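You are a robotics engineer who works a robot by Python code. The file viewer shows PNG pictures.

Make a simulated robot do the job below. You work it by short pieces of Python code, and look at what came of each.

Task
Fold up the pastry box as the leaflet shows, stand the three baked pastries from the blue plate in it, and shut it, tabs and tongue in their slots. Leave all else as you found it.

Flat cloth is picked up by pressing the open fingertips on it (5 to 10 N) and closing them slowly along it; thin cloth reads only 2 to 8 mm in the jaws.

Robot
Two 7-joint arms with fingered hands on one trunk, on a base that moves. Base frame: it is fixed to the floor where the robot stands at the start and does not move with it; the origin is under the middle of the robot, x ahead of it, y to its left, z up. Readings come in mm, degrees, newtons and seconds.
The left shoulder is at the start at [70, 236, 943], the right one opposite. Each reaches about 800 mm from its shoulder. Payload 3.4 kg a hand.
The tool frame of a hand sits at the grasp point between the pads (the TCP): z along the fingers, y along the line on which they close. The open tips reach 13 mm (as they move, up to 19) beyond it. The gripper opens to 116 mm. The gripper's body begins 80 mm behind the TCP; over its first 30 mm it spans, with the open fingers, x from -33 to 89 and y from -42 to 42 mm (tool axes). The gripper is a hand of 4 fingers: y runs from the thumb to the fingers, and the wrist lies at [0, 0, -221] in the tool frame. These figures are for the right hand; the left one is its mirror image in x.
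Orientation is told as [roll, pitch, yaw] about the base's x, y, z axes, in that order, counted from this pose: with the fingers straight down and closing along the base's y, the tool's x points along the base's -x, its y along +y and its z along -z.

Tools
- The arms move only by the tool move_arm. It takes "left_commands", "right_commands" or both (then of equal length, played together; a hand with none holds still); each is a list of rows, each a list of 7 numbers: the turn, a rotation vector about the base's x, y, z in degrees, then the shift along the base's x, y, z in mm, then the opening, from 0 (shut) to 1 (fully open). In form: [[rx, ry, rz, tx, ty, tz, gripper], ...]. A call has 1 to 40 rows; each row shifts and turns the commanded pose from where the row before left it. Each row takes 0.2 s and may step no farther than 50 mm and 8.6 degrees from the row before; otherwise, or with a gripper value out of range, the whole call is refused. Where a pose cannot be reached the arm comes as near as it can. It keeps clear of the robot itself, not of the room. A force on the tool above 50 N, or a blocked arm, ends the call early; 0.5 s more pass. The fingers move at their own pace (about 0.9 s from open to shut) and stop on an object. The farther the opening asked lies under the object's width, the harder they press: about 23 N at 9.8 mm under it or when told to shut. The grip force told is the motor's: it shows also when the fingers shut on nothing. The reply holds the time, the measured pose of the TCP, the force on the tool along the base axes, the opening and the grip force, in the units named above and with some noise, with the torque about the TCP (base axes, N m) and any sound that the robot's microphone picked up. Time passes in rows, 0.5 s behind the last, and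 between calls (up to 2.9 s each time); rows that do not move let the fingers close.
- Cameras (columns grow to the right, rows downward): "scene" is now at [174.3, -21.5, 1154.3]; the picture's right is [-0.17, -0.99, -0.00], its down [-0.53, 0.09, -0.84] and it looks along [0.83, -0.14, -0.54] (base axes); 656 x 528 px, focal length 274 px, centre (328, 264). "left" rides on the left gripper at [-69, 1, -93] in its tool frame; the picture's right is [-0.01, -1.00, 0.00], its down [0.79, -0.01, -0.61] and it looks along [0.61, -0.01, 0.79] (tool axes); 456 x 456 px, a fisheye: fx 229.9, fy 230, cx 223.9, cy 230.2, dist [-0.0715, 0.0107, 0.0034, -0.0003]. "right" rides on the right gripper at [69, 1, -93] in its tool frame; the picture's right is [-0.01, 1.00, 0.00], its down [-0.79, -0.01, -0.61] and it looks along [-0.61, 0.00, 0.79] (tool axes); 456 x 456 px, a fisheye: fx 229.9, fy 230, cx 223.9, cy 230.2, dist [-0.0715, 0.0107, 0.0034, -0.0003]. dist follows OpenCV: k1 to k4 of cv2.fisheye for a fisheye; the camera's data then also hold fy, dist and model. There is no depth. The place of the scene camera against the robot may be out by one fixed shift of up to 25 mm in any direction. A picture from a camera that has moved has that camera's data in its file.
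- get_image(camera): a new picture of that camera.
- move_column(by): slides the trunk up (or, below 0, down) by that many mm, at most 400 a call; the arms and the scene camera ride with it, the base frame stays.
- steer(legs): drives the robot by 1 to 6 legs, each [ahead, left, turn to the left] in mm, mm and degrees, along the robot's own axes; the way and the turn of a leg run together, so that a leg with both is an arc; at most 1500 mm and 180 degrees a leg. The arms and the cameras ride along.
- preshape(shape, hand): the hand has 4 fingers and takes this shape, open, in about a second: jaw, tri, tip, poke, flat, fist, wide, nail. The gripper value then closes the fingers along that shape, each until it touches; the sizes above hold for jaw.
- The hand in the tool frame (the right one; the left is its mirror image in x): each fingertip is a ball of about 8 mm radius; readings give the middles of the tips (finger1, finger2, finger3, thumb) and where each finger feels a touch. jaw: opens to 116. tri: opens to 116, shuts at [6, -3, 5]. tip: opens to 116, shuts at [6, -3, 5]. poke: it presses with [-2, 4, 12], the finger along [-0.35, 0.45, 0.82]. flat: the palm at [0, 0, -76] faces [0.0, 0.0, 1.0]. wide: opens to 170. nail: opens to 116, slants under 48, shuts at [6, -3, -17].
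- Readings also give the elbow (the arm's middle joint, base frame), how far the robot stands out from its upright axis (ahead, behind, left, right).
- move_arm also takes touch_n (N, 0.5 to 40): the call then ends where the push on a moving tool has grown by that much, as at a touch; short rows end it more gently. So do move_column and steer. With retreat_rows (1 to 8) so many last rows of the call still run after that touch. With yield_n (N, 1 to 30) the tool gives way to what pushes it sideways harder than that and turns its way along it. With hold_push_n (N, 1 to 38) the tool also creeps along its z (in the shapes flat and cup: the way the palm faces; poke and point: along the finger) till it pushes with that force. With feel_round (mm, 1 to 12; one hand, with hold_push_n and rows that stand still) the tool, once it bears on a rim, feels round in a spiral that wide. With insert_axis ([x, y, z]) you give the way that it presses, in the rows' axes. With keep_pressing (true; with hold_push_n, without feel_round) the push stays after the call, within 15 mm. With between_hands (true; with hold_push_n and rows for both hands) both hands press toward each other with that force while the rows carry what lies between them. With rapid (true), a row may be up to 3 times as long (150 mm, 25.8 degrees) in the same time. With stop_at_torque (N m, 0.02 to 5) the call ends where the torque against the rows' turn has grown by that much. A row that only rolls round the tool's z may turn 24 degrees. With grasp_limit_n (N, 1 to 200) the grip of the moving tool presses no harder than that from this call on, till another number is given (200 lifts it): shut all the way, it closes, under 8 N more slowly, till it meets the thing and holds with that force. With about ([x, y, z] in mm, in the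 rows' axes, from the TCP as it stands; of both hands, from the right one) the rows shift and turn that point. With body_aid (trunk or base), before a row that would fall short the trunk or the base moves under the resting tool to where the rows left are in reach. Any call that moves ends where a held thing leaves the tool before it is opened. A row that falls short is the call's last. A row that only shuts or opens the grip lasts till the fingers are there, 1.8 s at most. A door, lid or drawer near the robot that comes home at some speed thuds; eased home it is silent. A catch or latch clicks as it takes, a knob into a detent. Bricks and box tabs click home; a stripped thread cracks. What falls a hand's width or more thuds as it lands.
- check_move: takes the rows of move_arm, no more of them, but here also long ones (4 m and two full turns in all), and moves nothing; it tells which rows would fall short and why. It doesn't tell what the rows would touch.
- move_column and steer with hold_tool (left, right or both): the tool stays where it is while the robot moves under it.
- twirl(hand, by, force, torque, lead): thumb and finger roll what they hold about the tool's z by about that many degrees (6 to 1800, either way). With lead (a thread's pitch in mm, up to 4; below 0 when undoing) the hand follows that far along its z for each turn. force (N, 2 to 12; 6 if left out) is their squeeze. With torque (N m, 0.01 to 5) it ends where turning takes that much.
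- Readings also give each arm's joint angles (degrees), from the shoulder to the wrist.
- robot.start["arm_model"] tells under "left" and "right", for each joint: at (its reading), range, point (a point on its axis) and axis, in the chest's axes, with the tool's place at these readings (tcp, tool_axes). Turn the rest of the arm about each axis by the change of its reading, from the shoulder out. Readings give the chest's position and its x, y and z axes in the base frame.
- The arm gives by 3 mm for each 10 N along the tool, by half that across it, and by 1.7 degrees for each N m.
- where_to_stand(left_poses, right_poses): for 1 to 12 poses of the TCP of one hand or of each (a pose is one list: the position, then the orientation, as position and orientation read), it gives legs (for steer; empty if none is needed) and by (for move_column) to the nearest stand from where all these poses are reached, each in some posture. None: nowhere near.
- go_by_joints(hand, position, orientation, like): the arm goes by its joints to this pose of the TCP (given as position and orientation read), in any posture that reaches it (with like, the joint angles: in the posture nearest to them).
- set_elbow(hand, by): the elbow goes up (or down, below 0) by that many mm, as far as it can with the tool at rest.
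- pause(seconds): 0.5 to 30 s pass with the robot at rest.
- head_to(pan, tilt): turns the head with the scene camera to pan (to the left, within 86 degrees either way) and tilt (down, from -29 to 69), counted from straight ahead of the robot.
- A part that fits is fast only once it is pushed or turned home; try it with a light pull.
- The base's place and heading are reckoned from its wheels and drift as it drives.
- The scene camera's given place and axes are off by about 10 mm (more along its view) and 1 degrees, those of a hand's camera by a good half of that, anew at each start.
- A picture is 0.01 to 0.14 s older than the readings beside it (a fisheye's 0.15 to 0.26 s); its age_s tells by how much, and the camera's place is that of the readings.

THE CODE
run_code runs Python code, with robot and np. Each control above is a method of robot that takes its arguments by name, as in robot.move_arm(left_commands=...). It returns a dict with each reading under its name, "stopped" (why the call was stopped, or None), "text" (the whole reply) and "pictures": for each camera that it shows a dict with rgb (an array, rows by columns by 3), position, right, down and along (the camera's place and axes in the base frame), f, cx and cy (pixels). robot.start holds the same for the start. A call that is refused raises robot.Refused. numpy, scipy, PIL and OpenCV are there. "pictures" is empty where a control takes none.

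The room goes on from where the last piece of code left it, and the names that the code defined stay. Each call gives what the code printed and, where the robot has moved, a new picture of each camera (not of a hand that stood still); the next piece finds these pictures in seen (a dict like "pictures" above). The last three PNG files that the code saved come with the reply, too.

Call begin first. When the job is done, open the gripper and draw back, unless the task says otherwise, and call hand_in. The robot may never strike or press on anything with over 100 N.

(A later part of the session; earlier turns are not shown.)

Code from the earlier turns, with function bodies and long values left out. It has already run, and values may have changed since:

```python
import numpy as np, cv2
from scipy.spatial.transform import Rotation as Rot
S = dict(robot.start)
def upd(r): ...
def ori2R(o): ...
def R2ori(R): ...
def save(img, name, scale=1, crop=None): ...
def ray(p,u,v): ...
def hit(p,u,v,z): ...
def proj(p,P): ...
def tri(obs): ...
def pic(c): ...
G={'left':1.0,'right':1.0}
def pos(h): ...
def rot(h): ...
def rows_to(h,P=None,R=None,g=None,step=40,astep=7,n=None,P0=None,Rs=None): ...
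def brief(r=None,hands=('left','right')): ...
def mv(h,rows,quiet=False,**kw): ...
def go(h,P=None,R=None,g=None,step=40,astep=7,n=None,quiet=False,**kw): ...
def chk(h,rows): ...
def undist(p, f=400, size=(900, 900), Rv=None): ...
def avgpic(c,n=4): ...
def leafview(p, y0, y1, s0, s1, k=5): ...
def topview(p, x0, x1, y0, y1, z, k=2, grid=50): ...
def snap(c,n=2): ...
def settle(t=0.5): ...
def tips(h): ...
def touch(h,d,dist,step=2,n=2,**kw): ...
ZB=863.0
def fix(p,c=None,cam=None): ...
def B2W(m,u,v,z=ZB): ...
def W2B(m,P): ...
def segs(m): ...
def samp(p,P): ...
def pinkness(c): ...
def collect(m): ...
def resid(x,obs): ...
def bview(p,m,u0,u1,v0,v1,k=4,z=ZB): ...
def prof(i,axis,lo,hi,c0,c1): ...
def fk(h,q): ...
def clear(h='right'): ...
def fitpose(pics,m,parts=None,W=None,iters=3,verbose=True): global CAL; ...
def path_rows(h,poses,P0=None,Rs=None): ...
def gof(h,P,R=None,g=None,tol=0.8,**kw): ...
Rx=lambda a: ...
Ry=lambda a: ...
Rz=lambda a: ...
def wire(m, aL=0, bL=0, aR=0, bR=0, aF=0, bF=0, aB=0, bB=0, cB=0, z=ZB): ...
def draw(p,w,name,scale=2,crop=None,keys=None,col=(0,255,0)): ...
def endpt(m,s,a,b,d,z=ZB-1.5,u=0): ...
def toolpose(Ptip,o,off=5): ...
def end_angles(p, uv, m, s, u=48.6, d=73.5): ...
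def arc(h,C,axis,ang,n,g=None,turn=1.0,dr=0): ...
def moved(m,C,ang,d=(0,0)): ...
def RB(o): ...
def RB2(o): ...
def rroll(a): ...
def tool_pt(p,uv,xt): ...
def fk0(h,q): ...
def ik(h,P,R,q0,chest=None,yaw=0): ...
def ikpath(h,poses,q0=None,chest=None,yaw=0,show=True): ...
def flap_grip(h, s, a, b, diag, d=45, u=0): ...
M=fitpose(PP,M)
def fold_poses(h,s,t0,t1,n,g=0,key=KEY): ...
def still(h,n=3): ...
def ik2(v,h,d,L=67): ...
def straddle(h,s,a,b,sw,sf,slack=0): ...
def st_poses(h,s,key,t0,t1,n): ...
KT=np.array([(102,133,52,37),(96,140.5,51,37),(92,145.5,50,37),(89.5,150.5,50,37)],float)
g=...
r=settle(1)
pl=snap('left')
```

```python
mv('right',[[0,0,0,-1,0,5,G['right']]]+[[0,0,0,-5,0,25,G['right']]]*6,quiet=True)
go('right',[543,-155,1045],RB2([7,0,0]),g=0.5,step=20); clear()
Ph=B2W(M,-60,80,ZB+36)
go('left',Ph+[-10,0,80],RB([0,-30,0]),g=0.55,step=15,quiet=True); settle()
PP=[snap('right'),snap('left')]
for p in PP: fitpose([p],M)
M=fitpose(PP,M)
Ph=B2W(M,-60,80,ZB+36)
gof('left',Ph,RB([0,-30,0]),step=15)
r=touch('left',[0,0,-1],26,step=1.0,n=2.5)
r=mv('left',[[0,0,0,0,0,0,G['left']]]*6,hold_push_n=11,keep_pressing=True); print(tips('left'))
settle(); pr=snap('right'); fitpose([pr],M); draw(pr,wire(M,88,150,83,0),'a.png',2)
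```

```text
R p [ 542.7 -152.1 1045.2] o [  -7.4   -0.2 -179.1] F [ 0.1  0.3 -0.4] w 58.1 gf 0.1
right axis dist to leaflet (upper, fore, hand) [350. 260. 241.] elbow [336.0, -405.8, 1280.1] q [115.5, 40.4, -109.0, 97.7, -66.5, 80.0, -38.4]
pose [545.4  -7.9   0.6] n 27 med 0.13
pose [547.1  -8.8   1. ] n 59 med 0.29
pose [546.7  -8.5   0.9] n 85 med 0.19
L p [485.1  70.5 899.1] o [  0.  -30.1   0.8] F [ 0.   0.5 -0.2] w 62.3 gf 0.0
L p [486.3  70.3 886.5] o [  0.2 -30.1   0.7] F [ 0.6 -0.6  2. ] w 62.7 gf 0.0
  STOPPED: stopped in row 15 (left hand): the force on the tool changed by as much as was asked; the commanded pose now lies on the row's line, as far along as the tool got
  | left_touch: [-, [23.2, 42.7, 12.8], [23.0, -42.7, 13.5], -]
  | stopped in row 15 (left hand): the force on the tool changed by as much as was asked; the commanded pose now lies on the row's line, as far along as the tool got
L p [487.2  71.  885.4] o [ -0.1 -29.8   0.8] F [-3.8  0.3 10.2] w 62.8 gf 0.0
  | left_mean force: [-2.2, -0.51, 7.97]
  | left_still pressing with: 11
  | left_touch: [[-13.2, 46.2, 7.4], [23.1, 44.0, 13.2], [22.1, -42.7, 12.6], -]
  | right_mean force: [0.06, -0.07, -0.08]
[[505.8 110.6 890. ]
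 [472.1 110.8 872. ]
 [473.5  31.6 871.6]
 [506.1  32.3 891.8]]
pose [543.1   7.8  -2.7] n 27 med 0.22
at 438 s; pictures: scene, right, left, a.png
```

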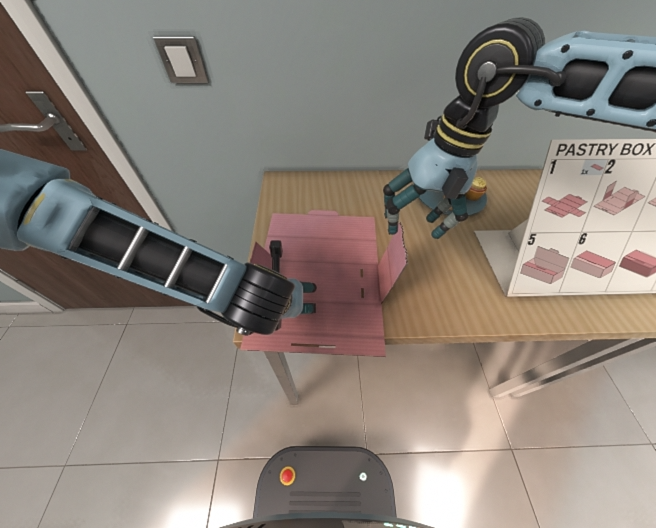

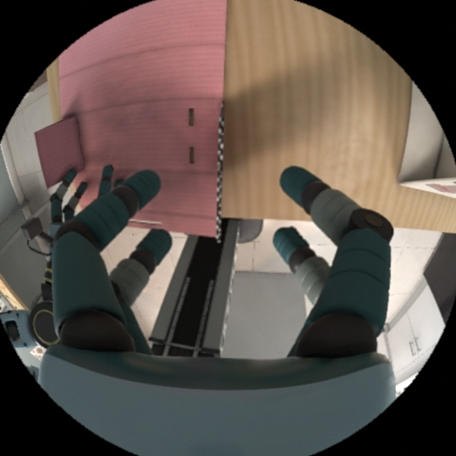

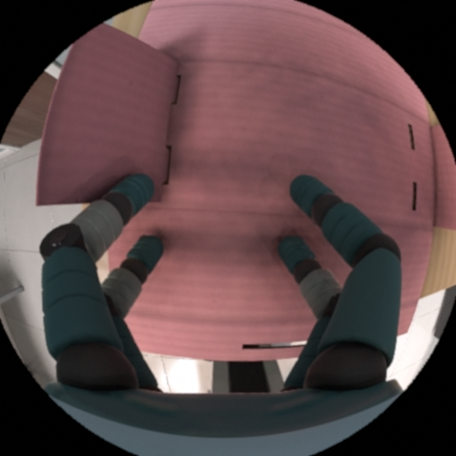

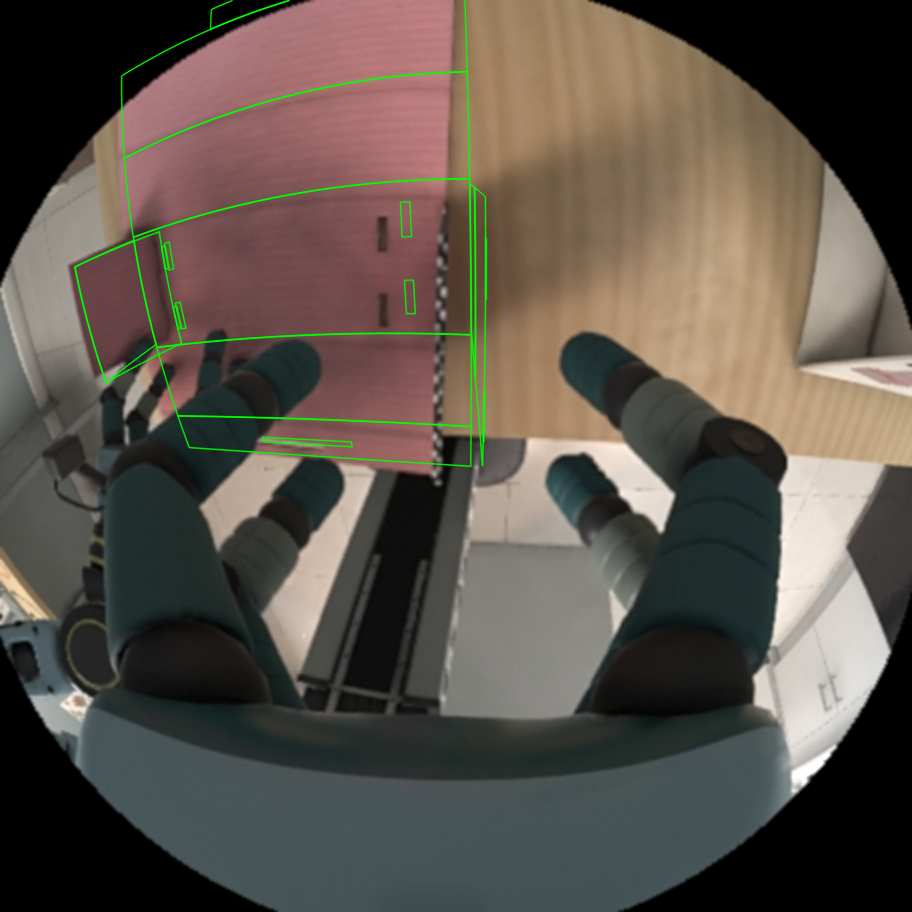

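```python
M[:3]=[543.1,7.8,-2.7]
mv('left',[[0,0,0,-1,-1,5,G['left']],[0,0,0,-3,-5,15,G['left']]],quiet=True)
Ph=B2W(M,-68,45,ZB+36); gof('left',Ph,RB([0,-32,0]),step=12)
r=touch('left',[0,0,-1],26,step=1.0,n=2.5)
r=mv('left',[[0,0,0,0,0,0,G['left']]]*6,hold_push_n=11,keep_pressing=True); print(tips('left'))
go('right',B2W(M,0,-140,1030),RB2([7,-5,0]),g=0.5,step=15); settle()
PP=[snap('right'),snap('left')]
for p in PP: fitpose([p],M)
M=fitpose(PP[:1],M); draw(PP[0],wire(M,88,150,83,0),'a.png',2)
```

```text
L p [475.3  56.4 896.3] o [  0.2 -32.6  -2.6] F [0.5 0.4 0. ] w 62.6 gf 0.1
L p [476.2  55.4 885.5] o [  0.2 -32.6  -2.6] F [-0.2  0.6  3.5] w 62.7 gf 0.1
  STOPPED: stopped in row 13 (left hand): the force on the tool changed by as much as was asked; the commanded pose now lies on the row's line, as far along as the tool got
  | left_touch: [-, [22.8, 44.8, 13.1], [23.4, -42.6, 12.9], -]
  | stopped in row 13 (left hand): the force on the tool changed by as much as was asked; the commanded pose now lies on the row's line, as far along as the tool got
L p [476.4  55.4 885.4] o [  0.2 -32.3  -2.6] F [-2.1  1.3 10. ] w 63.1 gf 0.2
  | left_mean force: [-1.93, 0.94, 8.08]
  | left_still pressing with: 11
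  | left_touch: [-, [23.0, 44.4, 12.9], [23.2, -43.9, 13.1], -]
  | right_mean force: [-0.07, -0.18, -0.2]
[[496.1  95.5 892.3]
 [464.6  96.5 870.8]
 [460.7  16.7 871.8]
 [492.8  15.6 892.4]]
R p [ 536.4 -132.6 1032. ] o [ -7.    4.9 177.2] F [ 0.2 -0.5 -1. ] w 58.2 gf 0.1
  | left_still pressing with: 11
  | left_touch: [-, [22.4, 44.2, 12.8], [22.6, -42.6, 13.0], -]
pose [542.1   7.7  -2.3] n 34 med 0.09
pose [544.6   6.8  -2.3] n 22 med 0.45
pose [542.1   7.7  -2.3] n 34 med 0.09
at 448 s; pictures: scene, right, left, a.png
```

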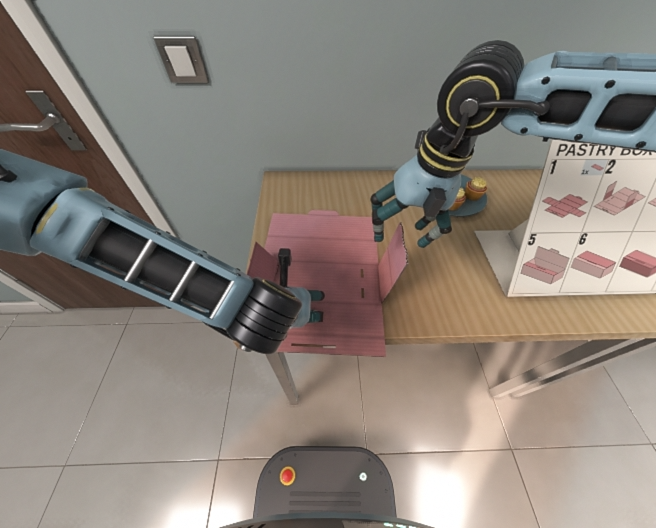

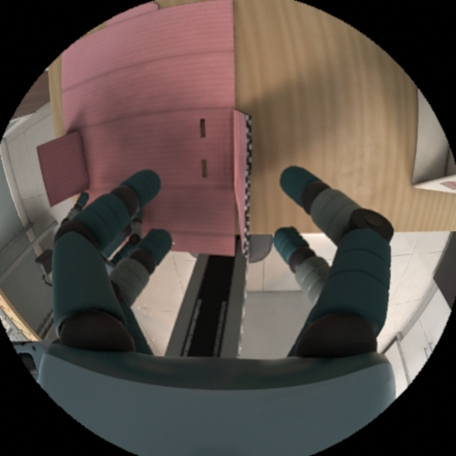

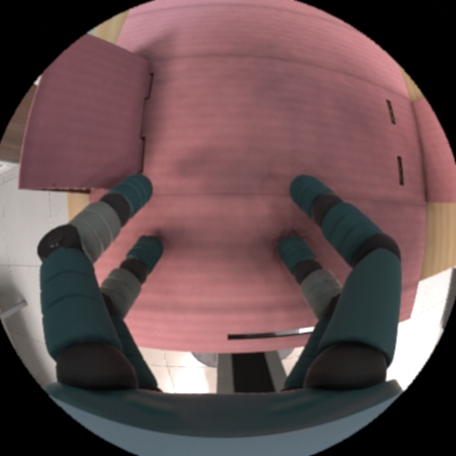

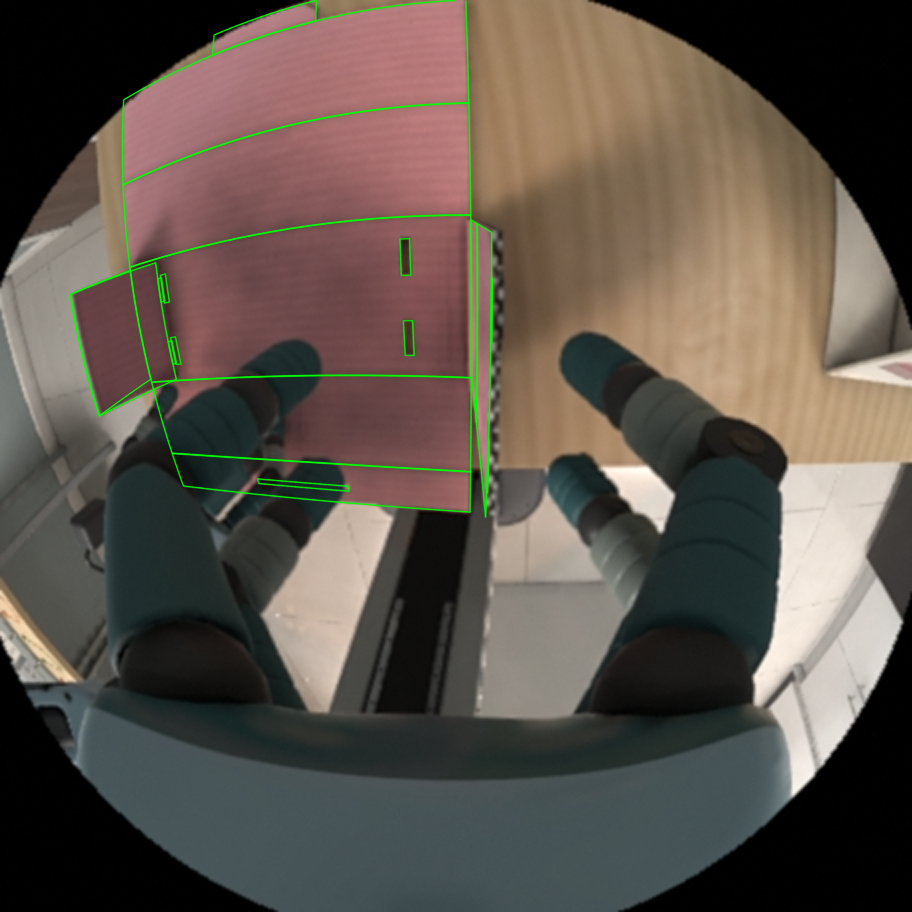

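```python
P,R=flap_grip('right',-1,83,0,0); go('right',P+[0,0,20],R,g=0.4,step=12,quiet=True); gof('right',P,R,step=12)
mv('right',[[0,0,0,0,0,0,g] for g in (0.25,0.12,0.06)],quiet=True)
r=mv('right',[[0,0,0,0,0,0,0]]*3,grasp_limit_n=15)
KEYR=np.array([(83,0,0),(76,12,8),(68,25,10),(58,45,8),(52,70,0),(50,90,-10),(47,110,-22)],float)
r=chk('right',path_rows('right',fold_poses('right',-1,0,6,24,key=KEYR)))
if 'short' not in r['text']:
  for t0,t1 in [(0,1.5),(1.5,3),(3,4),(4,5),(5,6)]:
    r=mv('right',path_rows('right',fold_poses('right',-1,t0,t1,7,key=KEYR))+still('right'),quiet=True); print(t1,pos('right'),r['right_mean force'],S['right_ft_torque'],r['stopped'],'out of reach' in r['text'])
    if np.linalg.norm(r['right_mean force'])>14 or 'out of reach' in r['text']: break
draw(snap('right'),wire(M,88,150,47,110),'a.png',2,keys=['R','floor'])
```

```text
R p [ 536.3 -139.7  975.1] o [ -7.1  -0.2 177.8] F [-0.4  0.9 -0.6] w 46.9 gf 0.2
  | left_still pressing with: 11
  | left_touch: [-, [23.5, 43.8, 13.0], [22.6, -44.7, 13.4], -]
R p [ 536.3 -139.8  974.8] o [ -7.2  -0.2 177.7] F [0.1 0.2 0.3] w 7.3 gf 14.9
  | left_mean force: [-3.59, 1.23, 11.32]
  | left_still pressing with: 11
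  | left_touch: [-, [22.6, 44.2, 13.3], [22.5, -43.7, 12.0], -]
  | right_mean force: [0.23, 0.13, 0.36]
  | right_touch: [[18.6, 0.8, 2.5], [-18.3, 0.7, 2.6], [-18.8, -1.7, 3.0], [17.9, -2.1, 1.5]]
every row is in reach
right fingertips at the last pose, as now bent (base frame): [[555.0, -135.0, 933.0], [517.0, -134.0, 933.0], [517.0, -124.0, 923.0], [554.0, -124.0, 924.0]]
1.5 [ 535.9 -146.4  974.3] [1.12, 0.21, 0.56] [0.05, -0.01, -0.02] None False
3 [ 535.6 -150.5  968. ] [4.76, -1.93, 8.63] [0.03, -0.07, -0.03] None False
4 [ 536.4 -143.5  953.6] [2.52, -0.54, 4.15] [-0.05, -0.02, -0.04] None False
5 [ 536.7 -132.   943.7] [4.24, -1.14, 4.07] [-0.08, -0.11, -0.04] None False
6 [ 536.3 -127.4  929.1] [2.7, -2.29, 4.94] [-0.15, -0.02, -0.07] None False
at 468 s; pictures: scene, right, a.png
```

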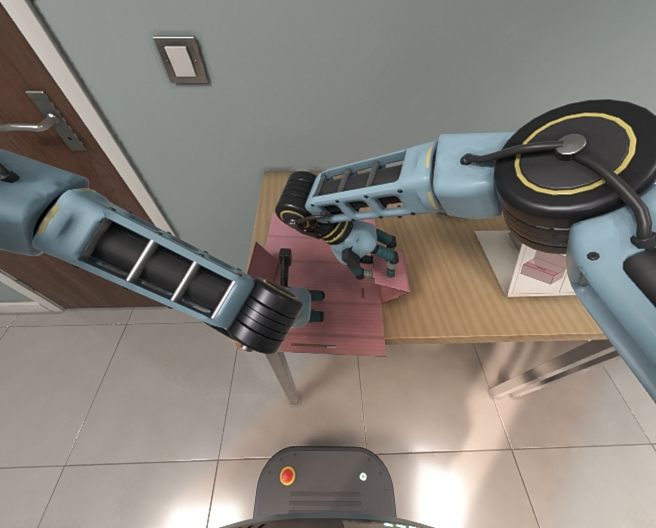

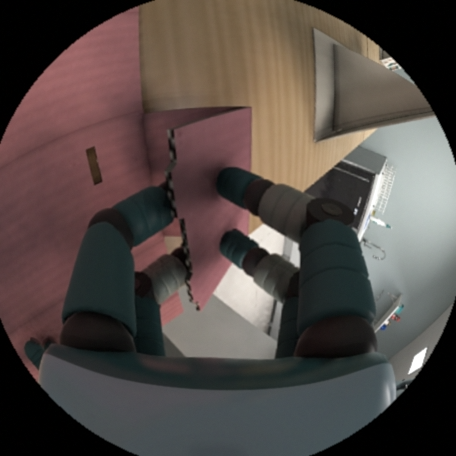

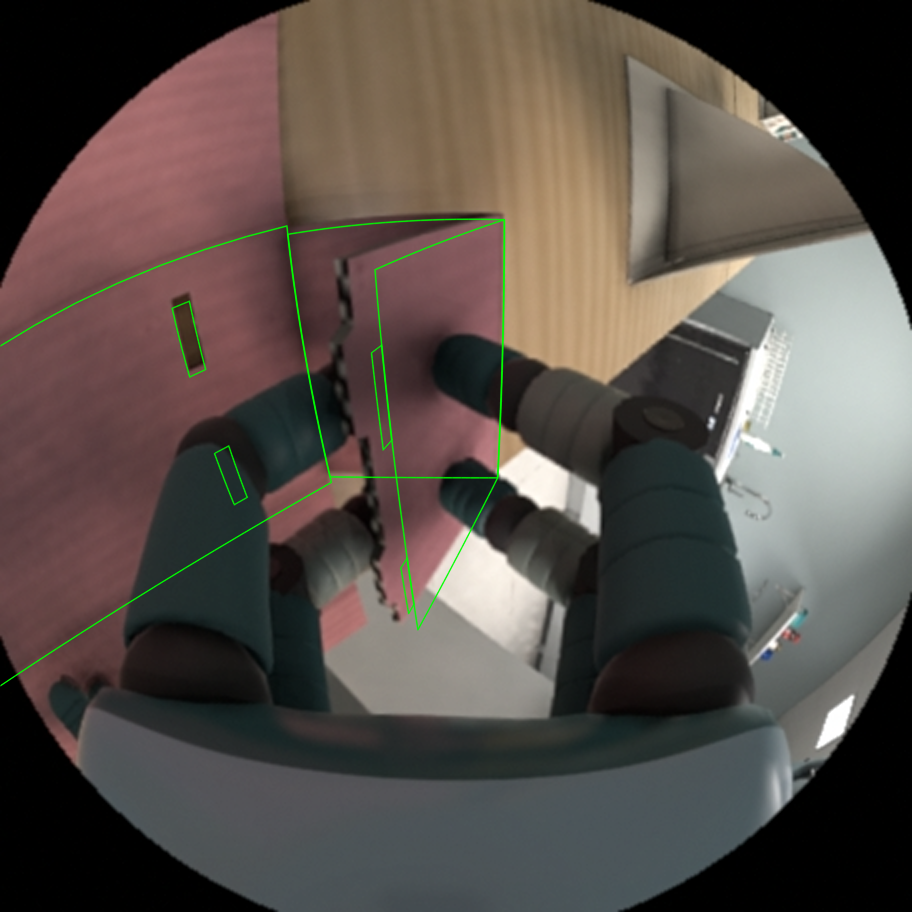

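```python
KEY3=np.array([(47,110,-22),(54,92,-16)],float)
r=mv('right',path_rows('right',fold_poses('right',-1,0,1,5,key=KEY3)),quiet=True)
mv('right',[[0,0,0,0,0,0,g] for g in (0.1,0.15,0.2,0.3)]+[[1.5,0,0,0,2,3,g] for g in (0.45,0.6,0.8,1,1)])
go('right',B2W(M,0,-112,992),RB2([0,0,0]),step=10); settle()
pr=snap('right'); fitpose([pr],M); draw(pr,wire(M,88,150,71,70),'a.png',2,keys=['R','floor'])
```

```text
R p [ 537.1 -116.   956.6] o [ 32.   -0.3 178.4] F [-0.1  0.2 -1.4] w 113.9 gf 0.1
  | left_still pressing with: 11
  | left_touch: [-, [22.8, 44.2, 12.8], [23.1, -44.4, 12.7], -]
R p [ 535.8 -104.8  990.6] o [ -0.3  -0.2 177.6] F [0.2 0.1 0.5] w 115.6 gf 0.0
  | left_still pressing with: 11
  | left_touch: [-, [22.7, 44.3, 13.2], [23.0, -44.0, 13.1], -]
pose [544.1   6.9  -3.1] n 22 med 0.45
at 474 s; pictures: scene, right, a.png
```

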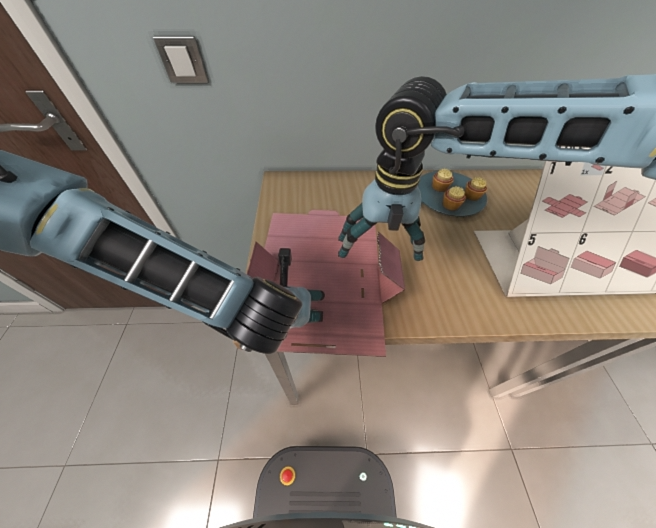

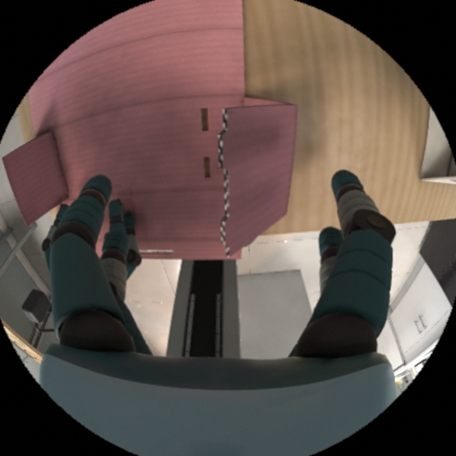

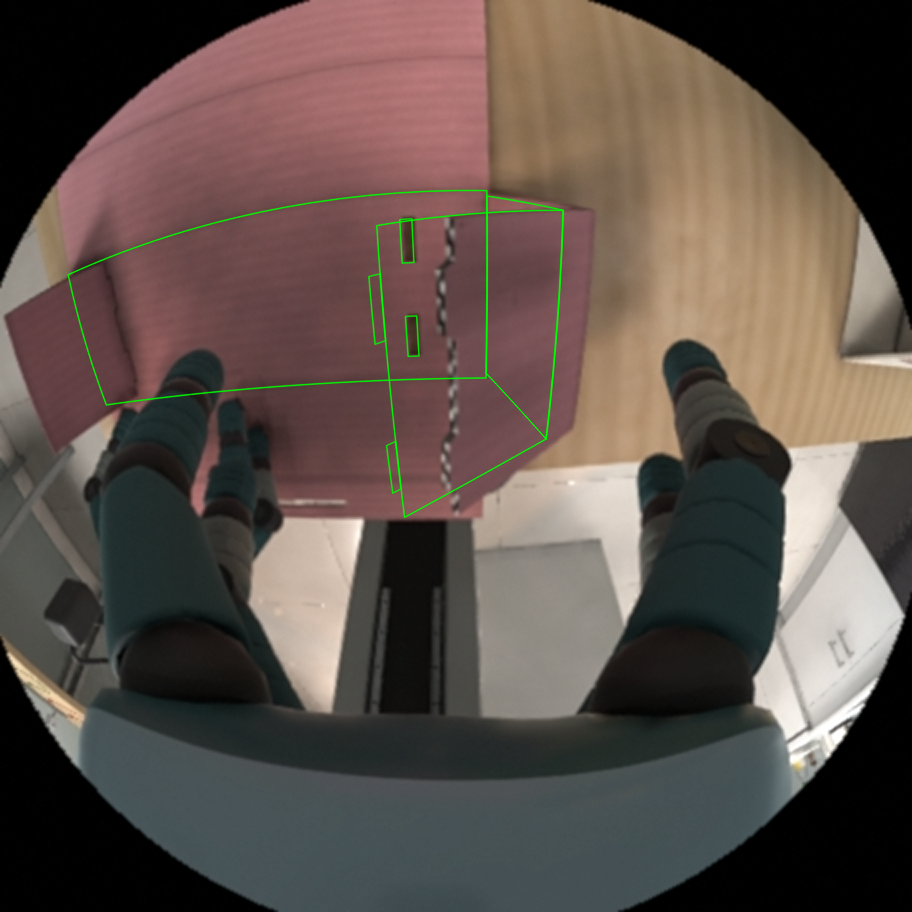

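```python
def straddle(h,s,a,b,sw,sf,slack=0,cap=40):
    a_=np.radians(a); f=a_+np.radians(b); r=9.5+slack
    o=sw*np.array([np.cos(a_),np.sin(a_)])+r*np.array([np.sin(a_),-np.cos(a_)])
    i=67*np.array([np.cos(a_),np.sin(a_)])+sf*np.array([np.cos(f),np.sin(f)])+r*np.array([np.sin(f),-np.cos(f)])
    d=o-i; D=np.hypot(*d); ang=np.degrees(np.arctan2(d[1],d[0]))
    if ang<-cap: ang=-cap; o=i+D*np.array([np.cos(np.radians(ang)),np.sin(np.radians(ang))])
    m=(o+i)/2
    R=RB([s*ang,0,0]) if h=='left' else RB2([s*ang,0,0])
    P=B2W(M,0,s*(134+m[0]),ZB-1.5); P[2]+=m[1]
    return P-5*R[:,2],R,(D-16)/116
M[:3]=[543,7.3,-2.6]
KS=np.array([(63,67,55,52),(80,80,55,51),(91,102,52,48),(95,120,50,45),(97,131,50,42)],float)
P,R,g=straddle('right',-1,*KS[0],slack=8)
mv('right',path_rows('right',[(pos('right')+[0,-30,15],RB2([15,0,0]),0.7),(P-R[:,2]*25,R,g+0.1)]),quiet=True); clear()
gof('right',P,R,g=g,step=10); clear()
P,R,g=straddle('right',-1,*KS[0]); go('right',P,R,g=g,n=3,quiet=True)
for t0,t1 in [(0,2),(2,4)]:
    r=mv('right',path_rows('right',st_poses('right',-1,KS,t0,t1,13))+[[0,0,0,0,0,0,straddle('right',-1,*KS[t1])[2]]]*3); print(S['right_ft_torque'])
pr=snap('right'); draw(pr,wire(M,88,150,97,131),'a.png',2,keys=['R','floor']); draw(snap('scene'),None,'b.png',10,crop=(320,240,420,320))
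```

```text
right axis dist to leaflet (upper, fore, hand) [375. 134. 133.] elbow [272.4, -484.8, 1197.8] q [93.7, 64.7, -103.5, 102.7, -54.8, 56.9, -63.7]
R p [ 534.6 -168.6  951.7] o [-39.7   0.1 177.5] F [-0.5 -0.1 -0.2] w 59.7 gf 0.0
  | left_still pressing with: 11
  | left_touch: [-, [22.3, 43.8, 12.3], [23.8, -44.4, 13.1], -]
right axis dist to leaflet (upper, fore, hand) [362. 134. 134.] elbow [282.2, -476.6, 1190.5] q [91.8, 61.8, -104.2, 102.2, -56.4, 53.8, -62.6]
R p [ 539.9 -107.4  925.2] o [-12.6   0.1 177.4] F [ 0.4 -0.2  0.4] w 42.1 gf 0.6
  | left_mean force: [-0.33, 0.47, 12.18]
  | left_still pressing with: 11
  | left_touch: [-, [23.0, 44.3, 13.2], [22.8, -43.8, 13.2], -]
  | right_mean force: [-0.63, 0.0, 0.97]
  | right_touch: [-, -, [-19.5, -24.9, 11.5], -]
[0.03, -0.01, 0.0]
R p [ 537.5 -104.8  913.4] o [ 11.    0.2 177.2] F [0.7 0.5 2.5] w 31.8 gf 0.1
  | left_mean force: [-1.42, -0.14, 11.32]
  | left_still pressing with: 11
  | left_touch: [-, [22.6, 44.4, 12.4], [22.5, -44.7, 13.8], -]
  | right_mean force: [0.48, 1.0, 2.03]
  | right_touch: [-, -, [-18.7, -19.6, 11.3], [18.8, -18.5, 9.8]]
[0.03, -0.02, 0.04]
at 489 s; pictures: scene, right, a.png, b.png
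```

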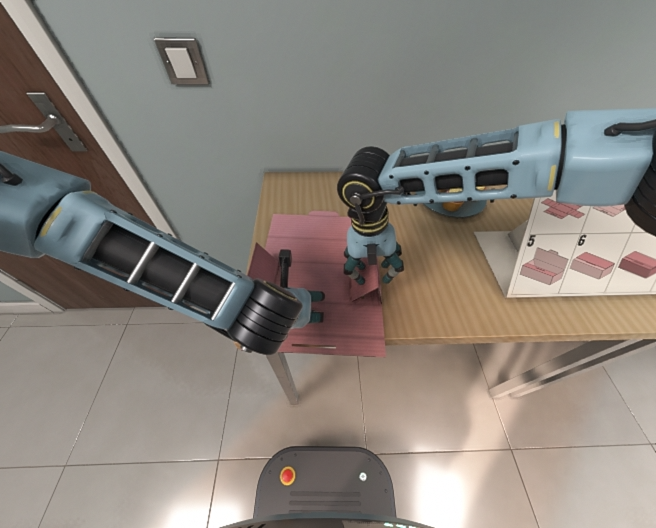

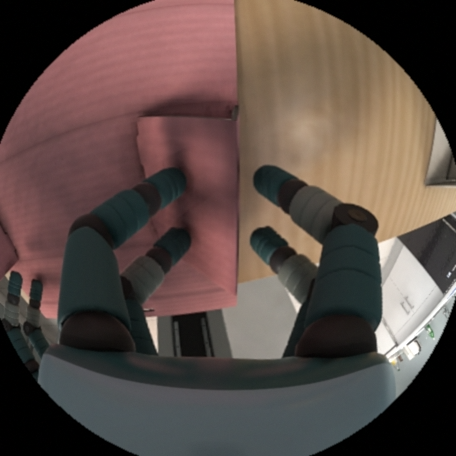

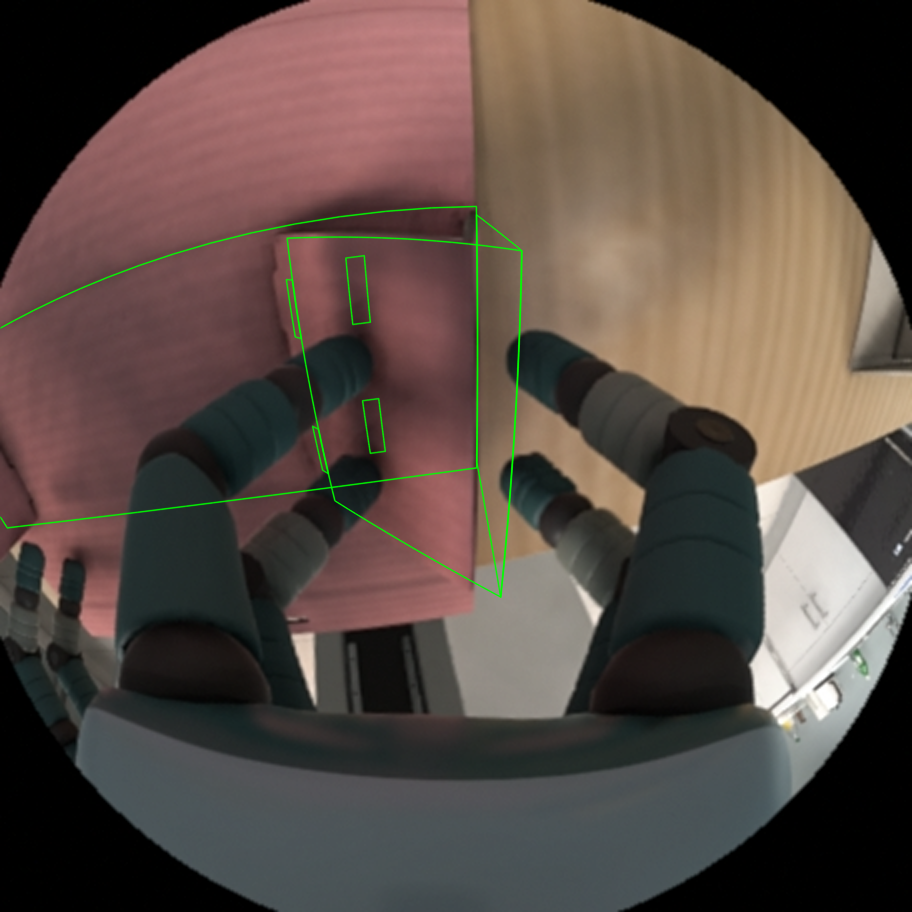

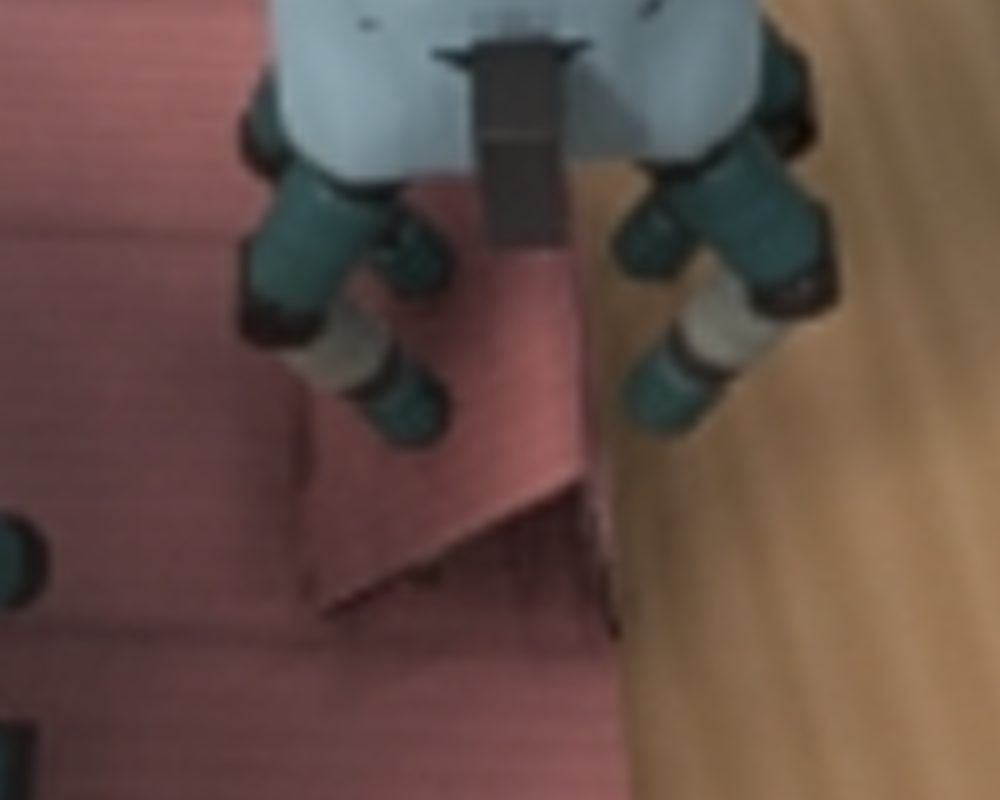

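```python
KT=np.array([(104,130,52,37),(96,140.5,51,37),(92,145.5,50,37)],float)
for t0,t1 in [(0,1),(1,2)]:
    r=mv('right',path_rows('right',st_poses('right',-1,KT,t0,t1,6))+[[0,0,0,0,0,0,straddle('right',-1,*KT[t1])[2]]]*3,quiet=True); print(pos('right'),r['right_mean force'],S['right_gripper_force'],r.get('heard'))
g=G['right']; ev=Rz(M[2])@np.array([0,-1.,0])
for i in range(5):
    if 'click' in r['text']: break
    g-=0.6/116
    r=mv('right',[[0,0,0,*ev,g]]*2+[[0,0,0,0,0,0,g]]*3,quiet=True); print(pos('right'),r['right_mean force'],S['right_gripper_force'],S['right_grip_width'],r.get('heard'))
pr=snap('right'); draw(pr,wire(M,88,150,88,150),'a.png',2,keys=['R','floor']); draw(snap('scene'),None,'b.png',10,crop=(320,240,420,320))
```

```text
[ 537.2 -109.7  912.2] [-0.27, 1.0, 3.49] 1.6 None
[ 537.5 -115.3  913. ] [-0.57, 0.11, 1.17] 0.0 None
[ 537.1 -115.6  912.3] [0.69, 0.2, 0.82] 0.1 24.1 None
[ 536.6 -119.   911.3] [0.37, 0.2, 0.94] 4.7 22.0 click, click
at 498 s; pictures: scene, right, a.png, b.png
```

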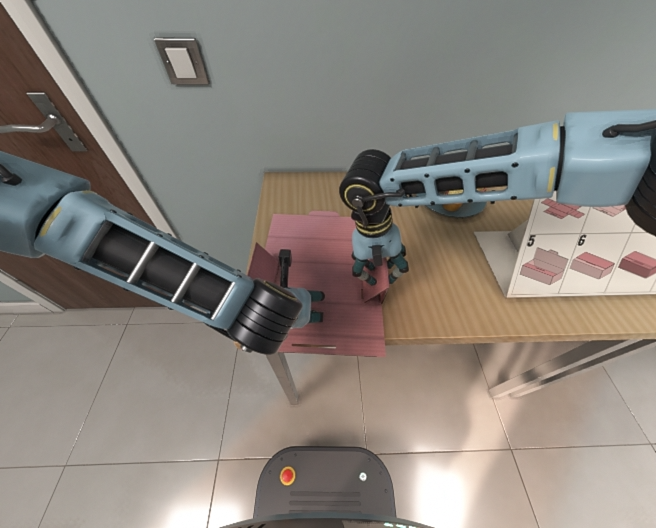

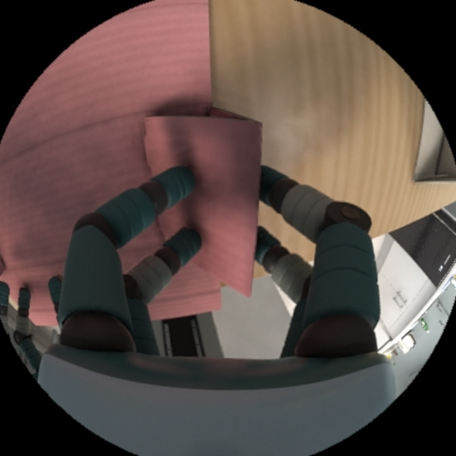

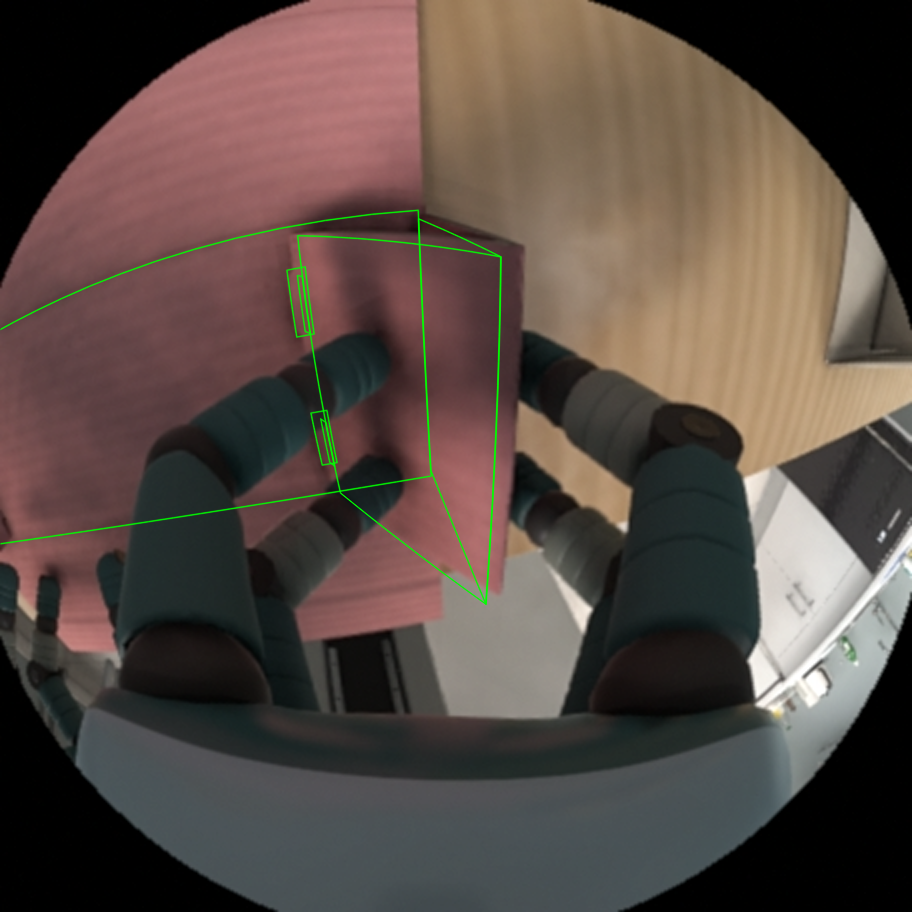

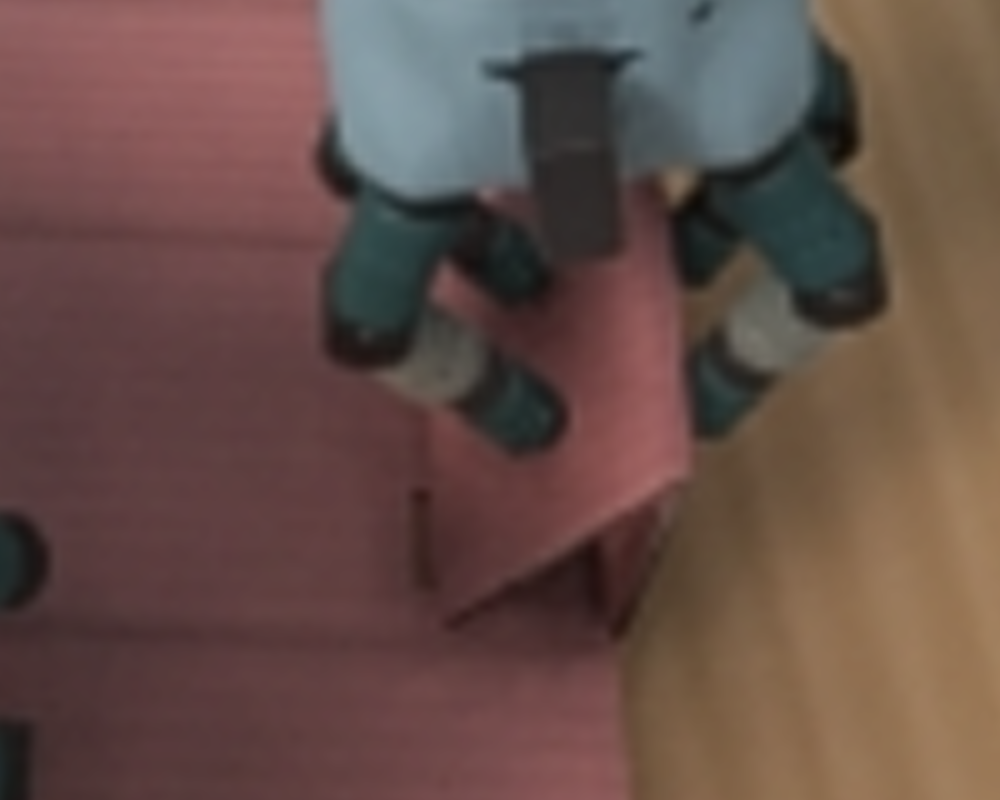

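```python
mv('right',[[0,0,0,0,0,0,g] for g in (0.24,0.28,0.35,0.45,0.55)]+[[0,0,0,0,0,0,0.55]]*2)
go('right',B2W(M,-10,-90,985),RB2([10,-10,0]),g=0.8,step=12)
mv('left',[[0,0,0,-1,0,5,G['left']]]+[[0,0,0,-3,0,20,G['left']]]*3,quiet=True)
go('left',B2W(M,-10,110,990),RB([-15,-10,0]),g=0.8,step=15); r=settle(1); brief(r,[])
PP=[snap('right'),snap('left')]
for p in PP: fitpose([p],M)
M=fitpose(PP,M)
draw(PP[0],None,'a.png',2); draw(snap('scene'),None,'b.png',6,crop=(220,190,420,370))
```

```text
R p [ 536.4 -118.9  911.1] o [ 13.9  -0.1 177.3] F [-0.5  0.   0.4] w 63.4 gf 0.1
  | left_mean force: [-1.05, 0.67, 12.76]
  | left_still pressing with: 11
  | left_touch: [-, [22.4, 44.5, 13.5], [23.1, -44.5, 13.0], -]
  | right_mean force: [0.07, -0.11, 0.15]
R p [530.8 -84.7 986.8] o [-10.2  10.2 177.4] F [-0.4  0.1  0.1] w 92.1 gf 0.0
  | left_still pressing with: 11
  | left_touch: [-, [23.4, 43.9, 13.0], [22.7, -44.2, 12.5], -]
L p [537.4 115.9 989.1] o [-15.3 -10.2  -2.6] F [-0.2  0.3 -0.3] w 91.9 gf 0.0
  | left_mean force: [-0.15, 0.22, -0.01]
  | right_mean force: [-0.23, -0.12, 0.11]
pose [544.2   6.7  -2.7] n 32 med 0.49
pose [547.4   6.7  -2.4] n 43 med 0.12
pose [546.4   6.7  -2.5] n 75 med 0.38
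at 507 s; pictures: scene, right, left, a.png, b.png
```

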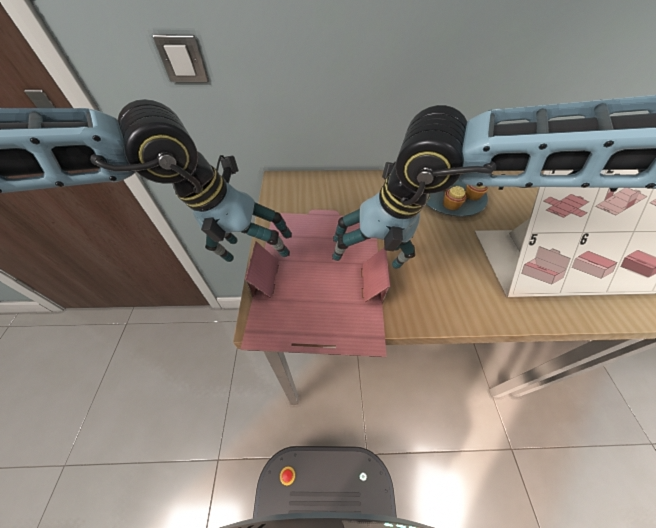

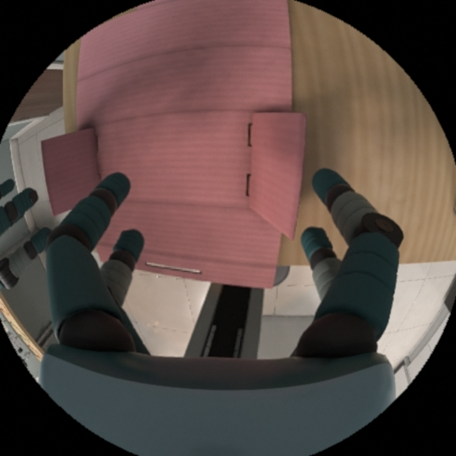

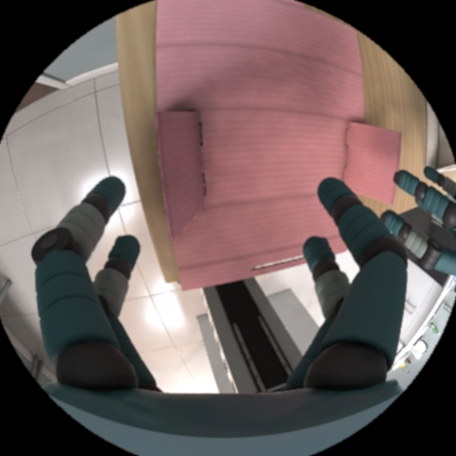

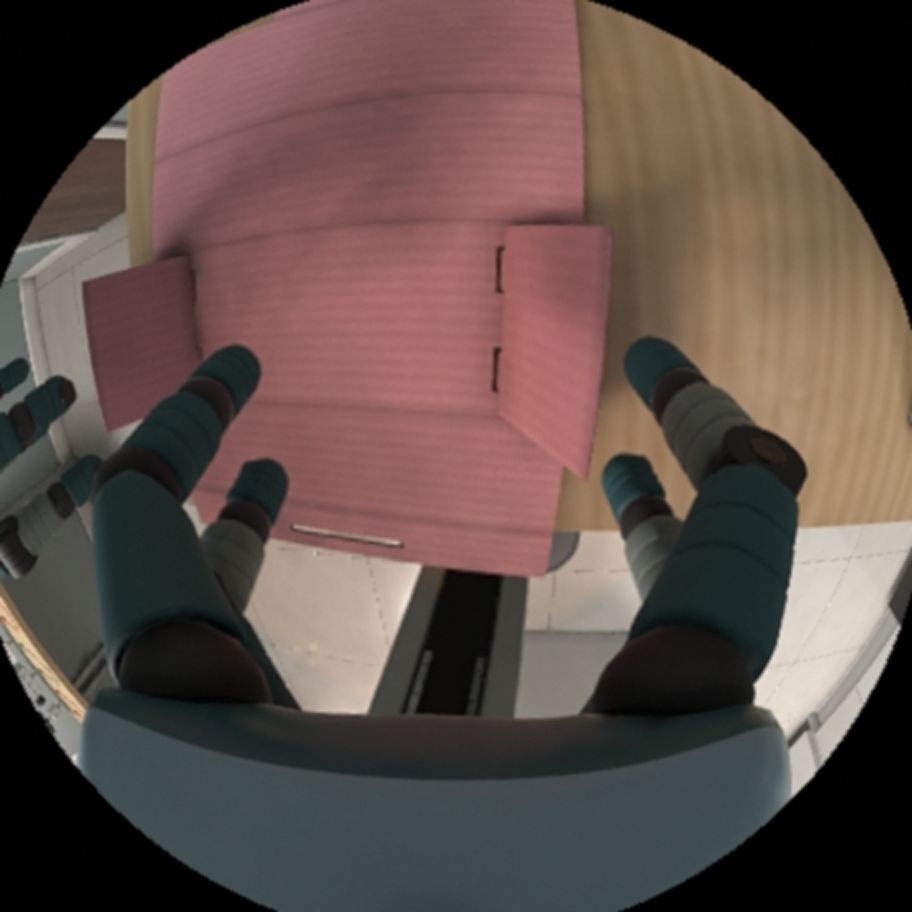

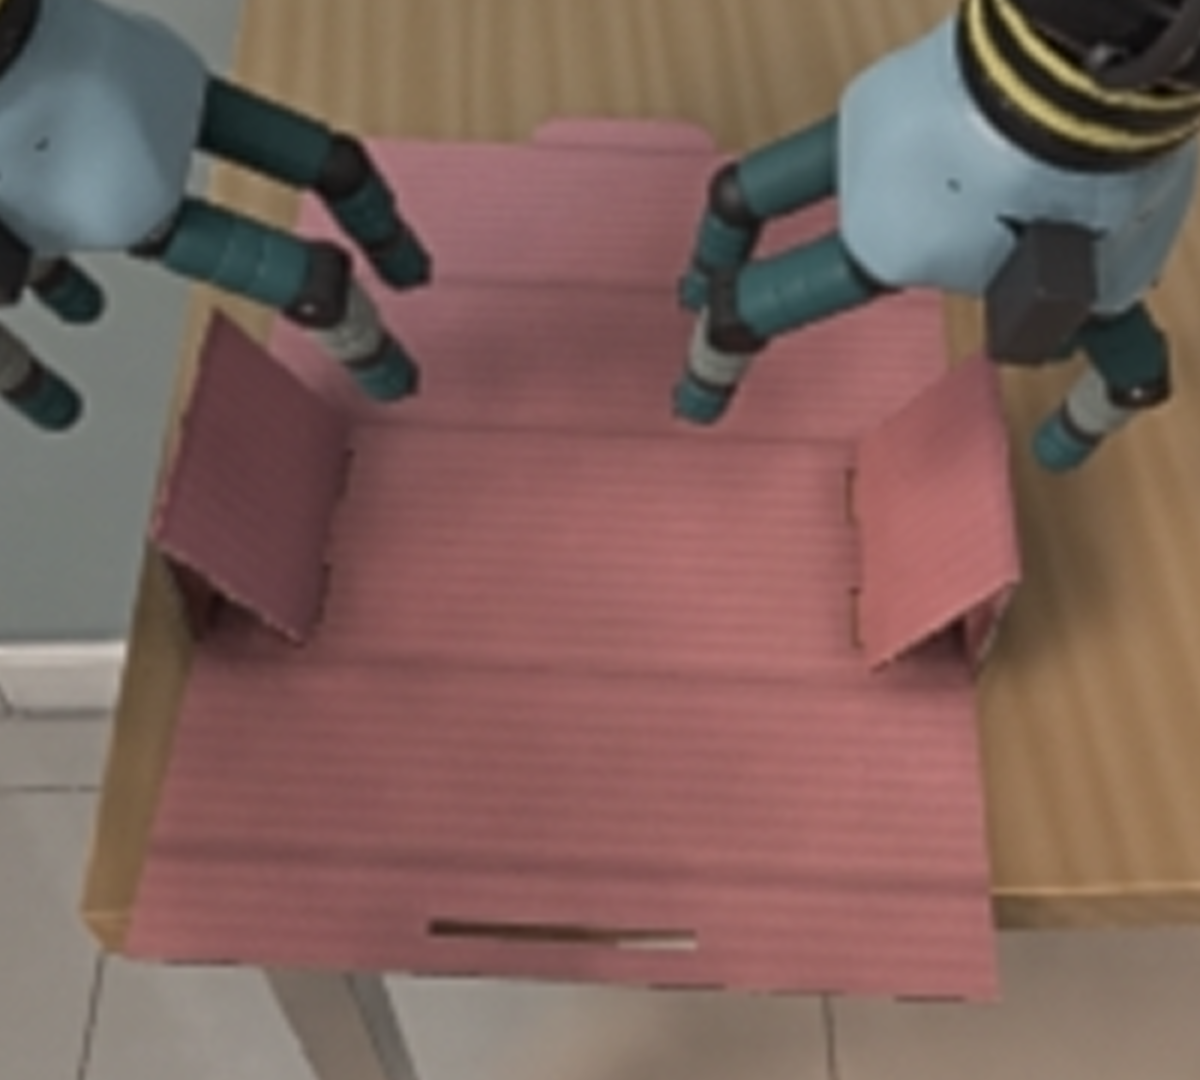

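```python
def side_pt(s,ls,angs,v=0,off=0):
    # point on a long side (s=-1 front, +1 back): chain lengths, fold angles; off = distance from the mid-plane to the outer side
    a=0; p=np.array([51.5,0.])
    for l,b in zip(ls,angs):
        a+=np.radians(b); p=p+l*np.array([np.cos(a),np.sin(a)])
    p=p+off*np.array([np.sin(a),-np.cos(a)])
    P=B2W(M,s*p[0],v,ZB-1.5); P[2]+=p[1]; return P
def side_R(h,s,phi,camv,fork=False):
    # the wrist lies in direction phi (0 = flat outward on side s, 90 = above) from the tips; camera toward camv*v (or up, for the fork)
    f=np.radians(phi); w=np.array([s*np.cos(f),0,np.sin(f)]); z=-w
    cam=np.array([-s*np.sin(f),0,np.cos(f)])*camv if fork else np.array([0,camv*1.,0])
    x=-cam if h=='left' else cam
    return Rz(M[2])@np.stack([x,np.cross(z,x),z],1)
def fw_pose(a,camv,d=94,v=-45):
    R=side_R('right',-1,25+a*0.45,camv); return side_pt(-1,[d],[a],v)-5*R[:,2],R
for ch in ([60,-10,1193],[0,-10,1193],[0,-10,1100]):
  for camv in (1,-1):
    q0=S['right_joint angles']
    pre=[(pos('right')+(fw_pose(0,camv)[0]-pos('right'))*t, Rot.from_rotvec(t*Rot.from_matrix(fw_pose(0,camv)[1]@rot('right').T).as_rotvec()).as_matrix()@rot('right')) for t in (0.25,0.5,0.75)]
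    print(ch,camv,ikpath('right',pre+[fw_pose(a,camv) for a in (0,30,60,90)],chest=ch,show=False))
  print('holder',ikpath('left',[(B2W(M,10,25,877),RB([0,0,0]))],chest=ch))
ikpath('right',[fw_pose(a,-1) for a in (0,30,60,90)],chest=[0,-10,1193])
ikpath('right',[fw_pose(a,1) for a in (0,30,60,90)],chest=[0,-10,1193])
```

```text
[60, -10, 1193] 1 (np.float64(0.14324338370940992), np.float64(2.5404266243376696))
[60, -10, 1193] -1 (np.float64(0.19274391385166056), np.float64(0.46207329325376634))
[  93.   15. -111.   79.  -83.   70.  -30.] err 0.0 elbow [ 399.  272. 1198.] wrist [ 557.   31. 1098.]
holder (np.float64(0.013357607246356486), np.float64(35.63790939676916))
[0, -10, 1193] 1 (np.float64(0.1152689658244325), np.float64(4.754754539755453))
[0, -10, 1193] -1 (np.float64(0.17455796149307384), np.float64(0.09289451970471418))
[  89.    7. -109.   56.  -80.   74.  -44.] err 0.0 elbow [ 342.  231. 1180.] wrist [ 557.   31. 1098.]
holder (np.float64(0.013916398013128045), np.float64(29.60761252137921))
[0, -10, 1100] 1 (np.float64(0.07995548084809614), np.float64(10.4250410045058))
[0, -10, 1100] -1 (np.float64(0.24747052394502464), np.float64(5.734331449297656))
[  99.    9. -107.   61.  -74.   81.  -43.] err 0.0 elbow [ 340.  241. 1137.] wrist [ 557.   31. 1098.]
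holder (np.float64(0.012495399796240276), np.float64(31.772913233856258))
[  84.   -2. -136.  118. -163.  106.  143.] err 0.2 elbow [ 336. -219. 1142.] wrist [194. -23. 957.]
[  98.    7. -125.  126. -146.   92.  135.] err 0.1 elbow [ 342. -258. 1214.] wrist [ 235.  -25. 1049.]
[ 103.   18. -115.  122. -127.   79.  115.] err 0.0 elbow [ 331. -306. 1245.] wrist [ 307.  -28. 1121.]
[ 103.   21. -109.  105. -107.   73.   92.] err 0.0 elbow [ 328. -317. 1245.] wrist [ 399.  -32. 1161.]
[  97.  -17. -144.  118. -146.   98.  -20.] err 0.2 elbow [ 323. -144. 1206.] wrist [194. -23. 957.]
[ 109.   -1. -131.  127. -138.   84.  -35.] err 0.1 elbow [ 332. -217. 1265.] wrist [ 235.  -25. 1050.]
[ 113.   13. -122.  122. -122.   71.  -59.] err 0.0 elbow [ 323. -282. 1289.] wrist [ 307.  -28. 1121.]
[ 110.   18. -116.  105. -102.   66.  -86.] err 0.0 elbow [ 323. -304. 1276.] wrist [ 399.  -32. 1162.]
at 507 s; pictures: none, as the robot has not moved
```

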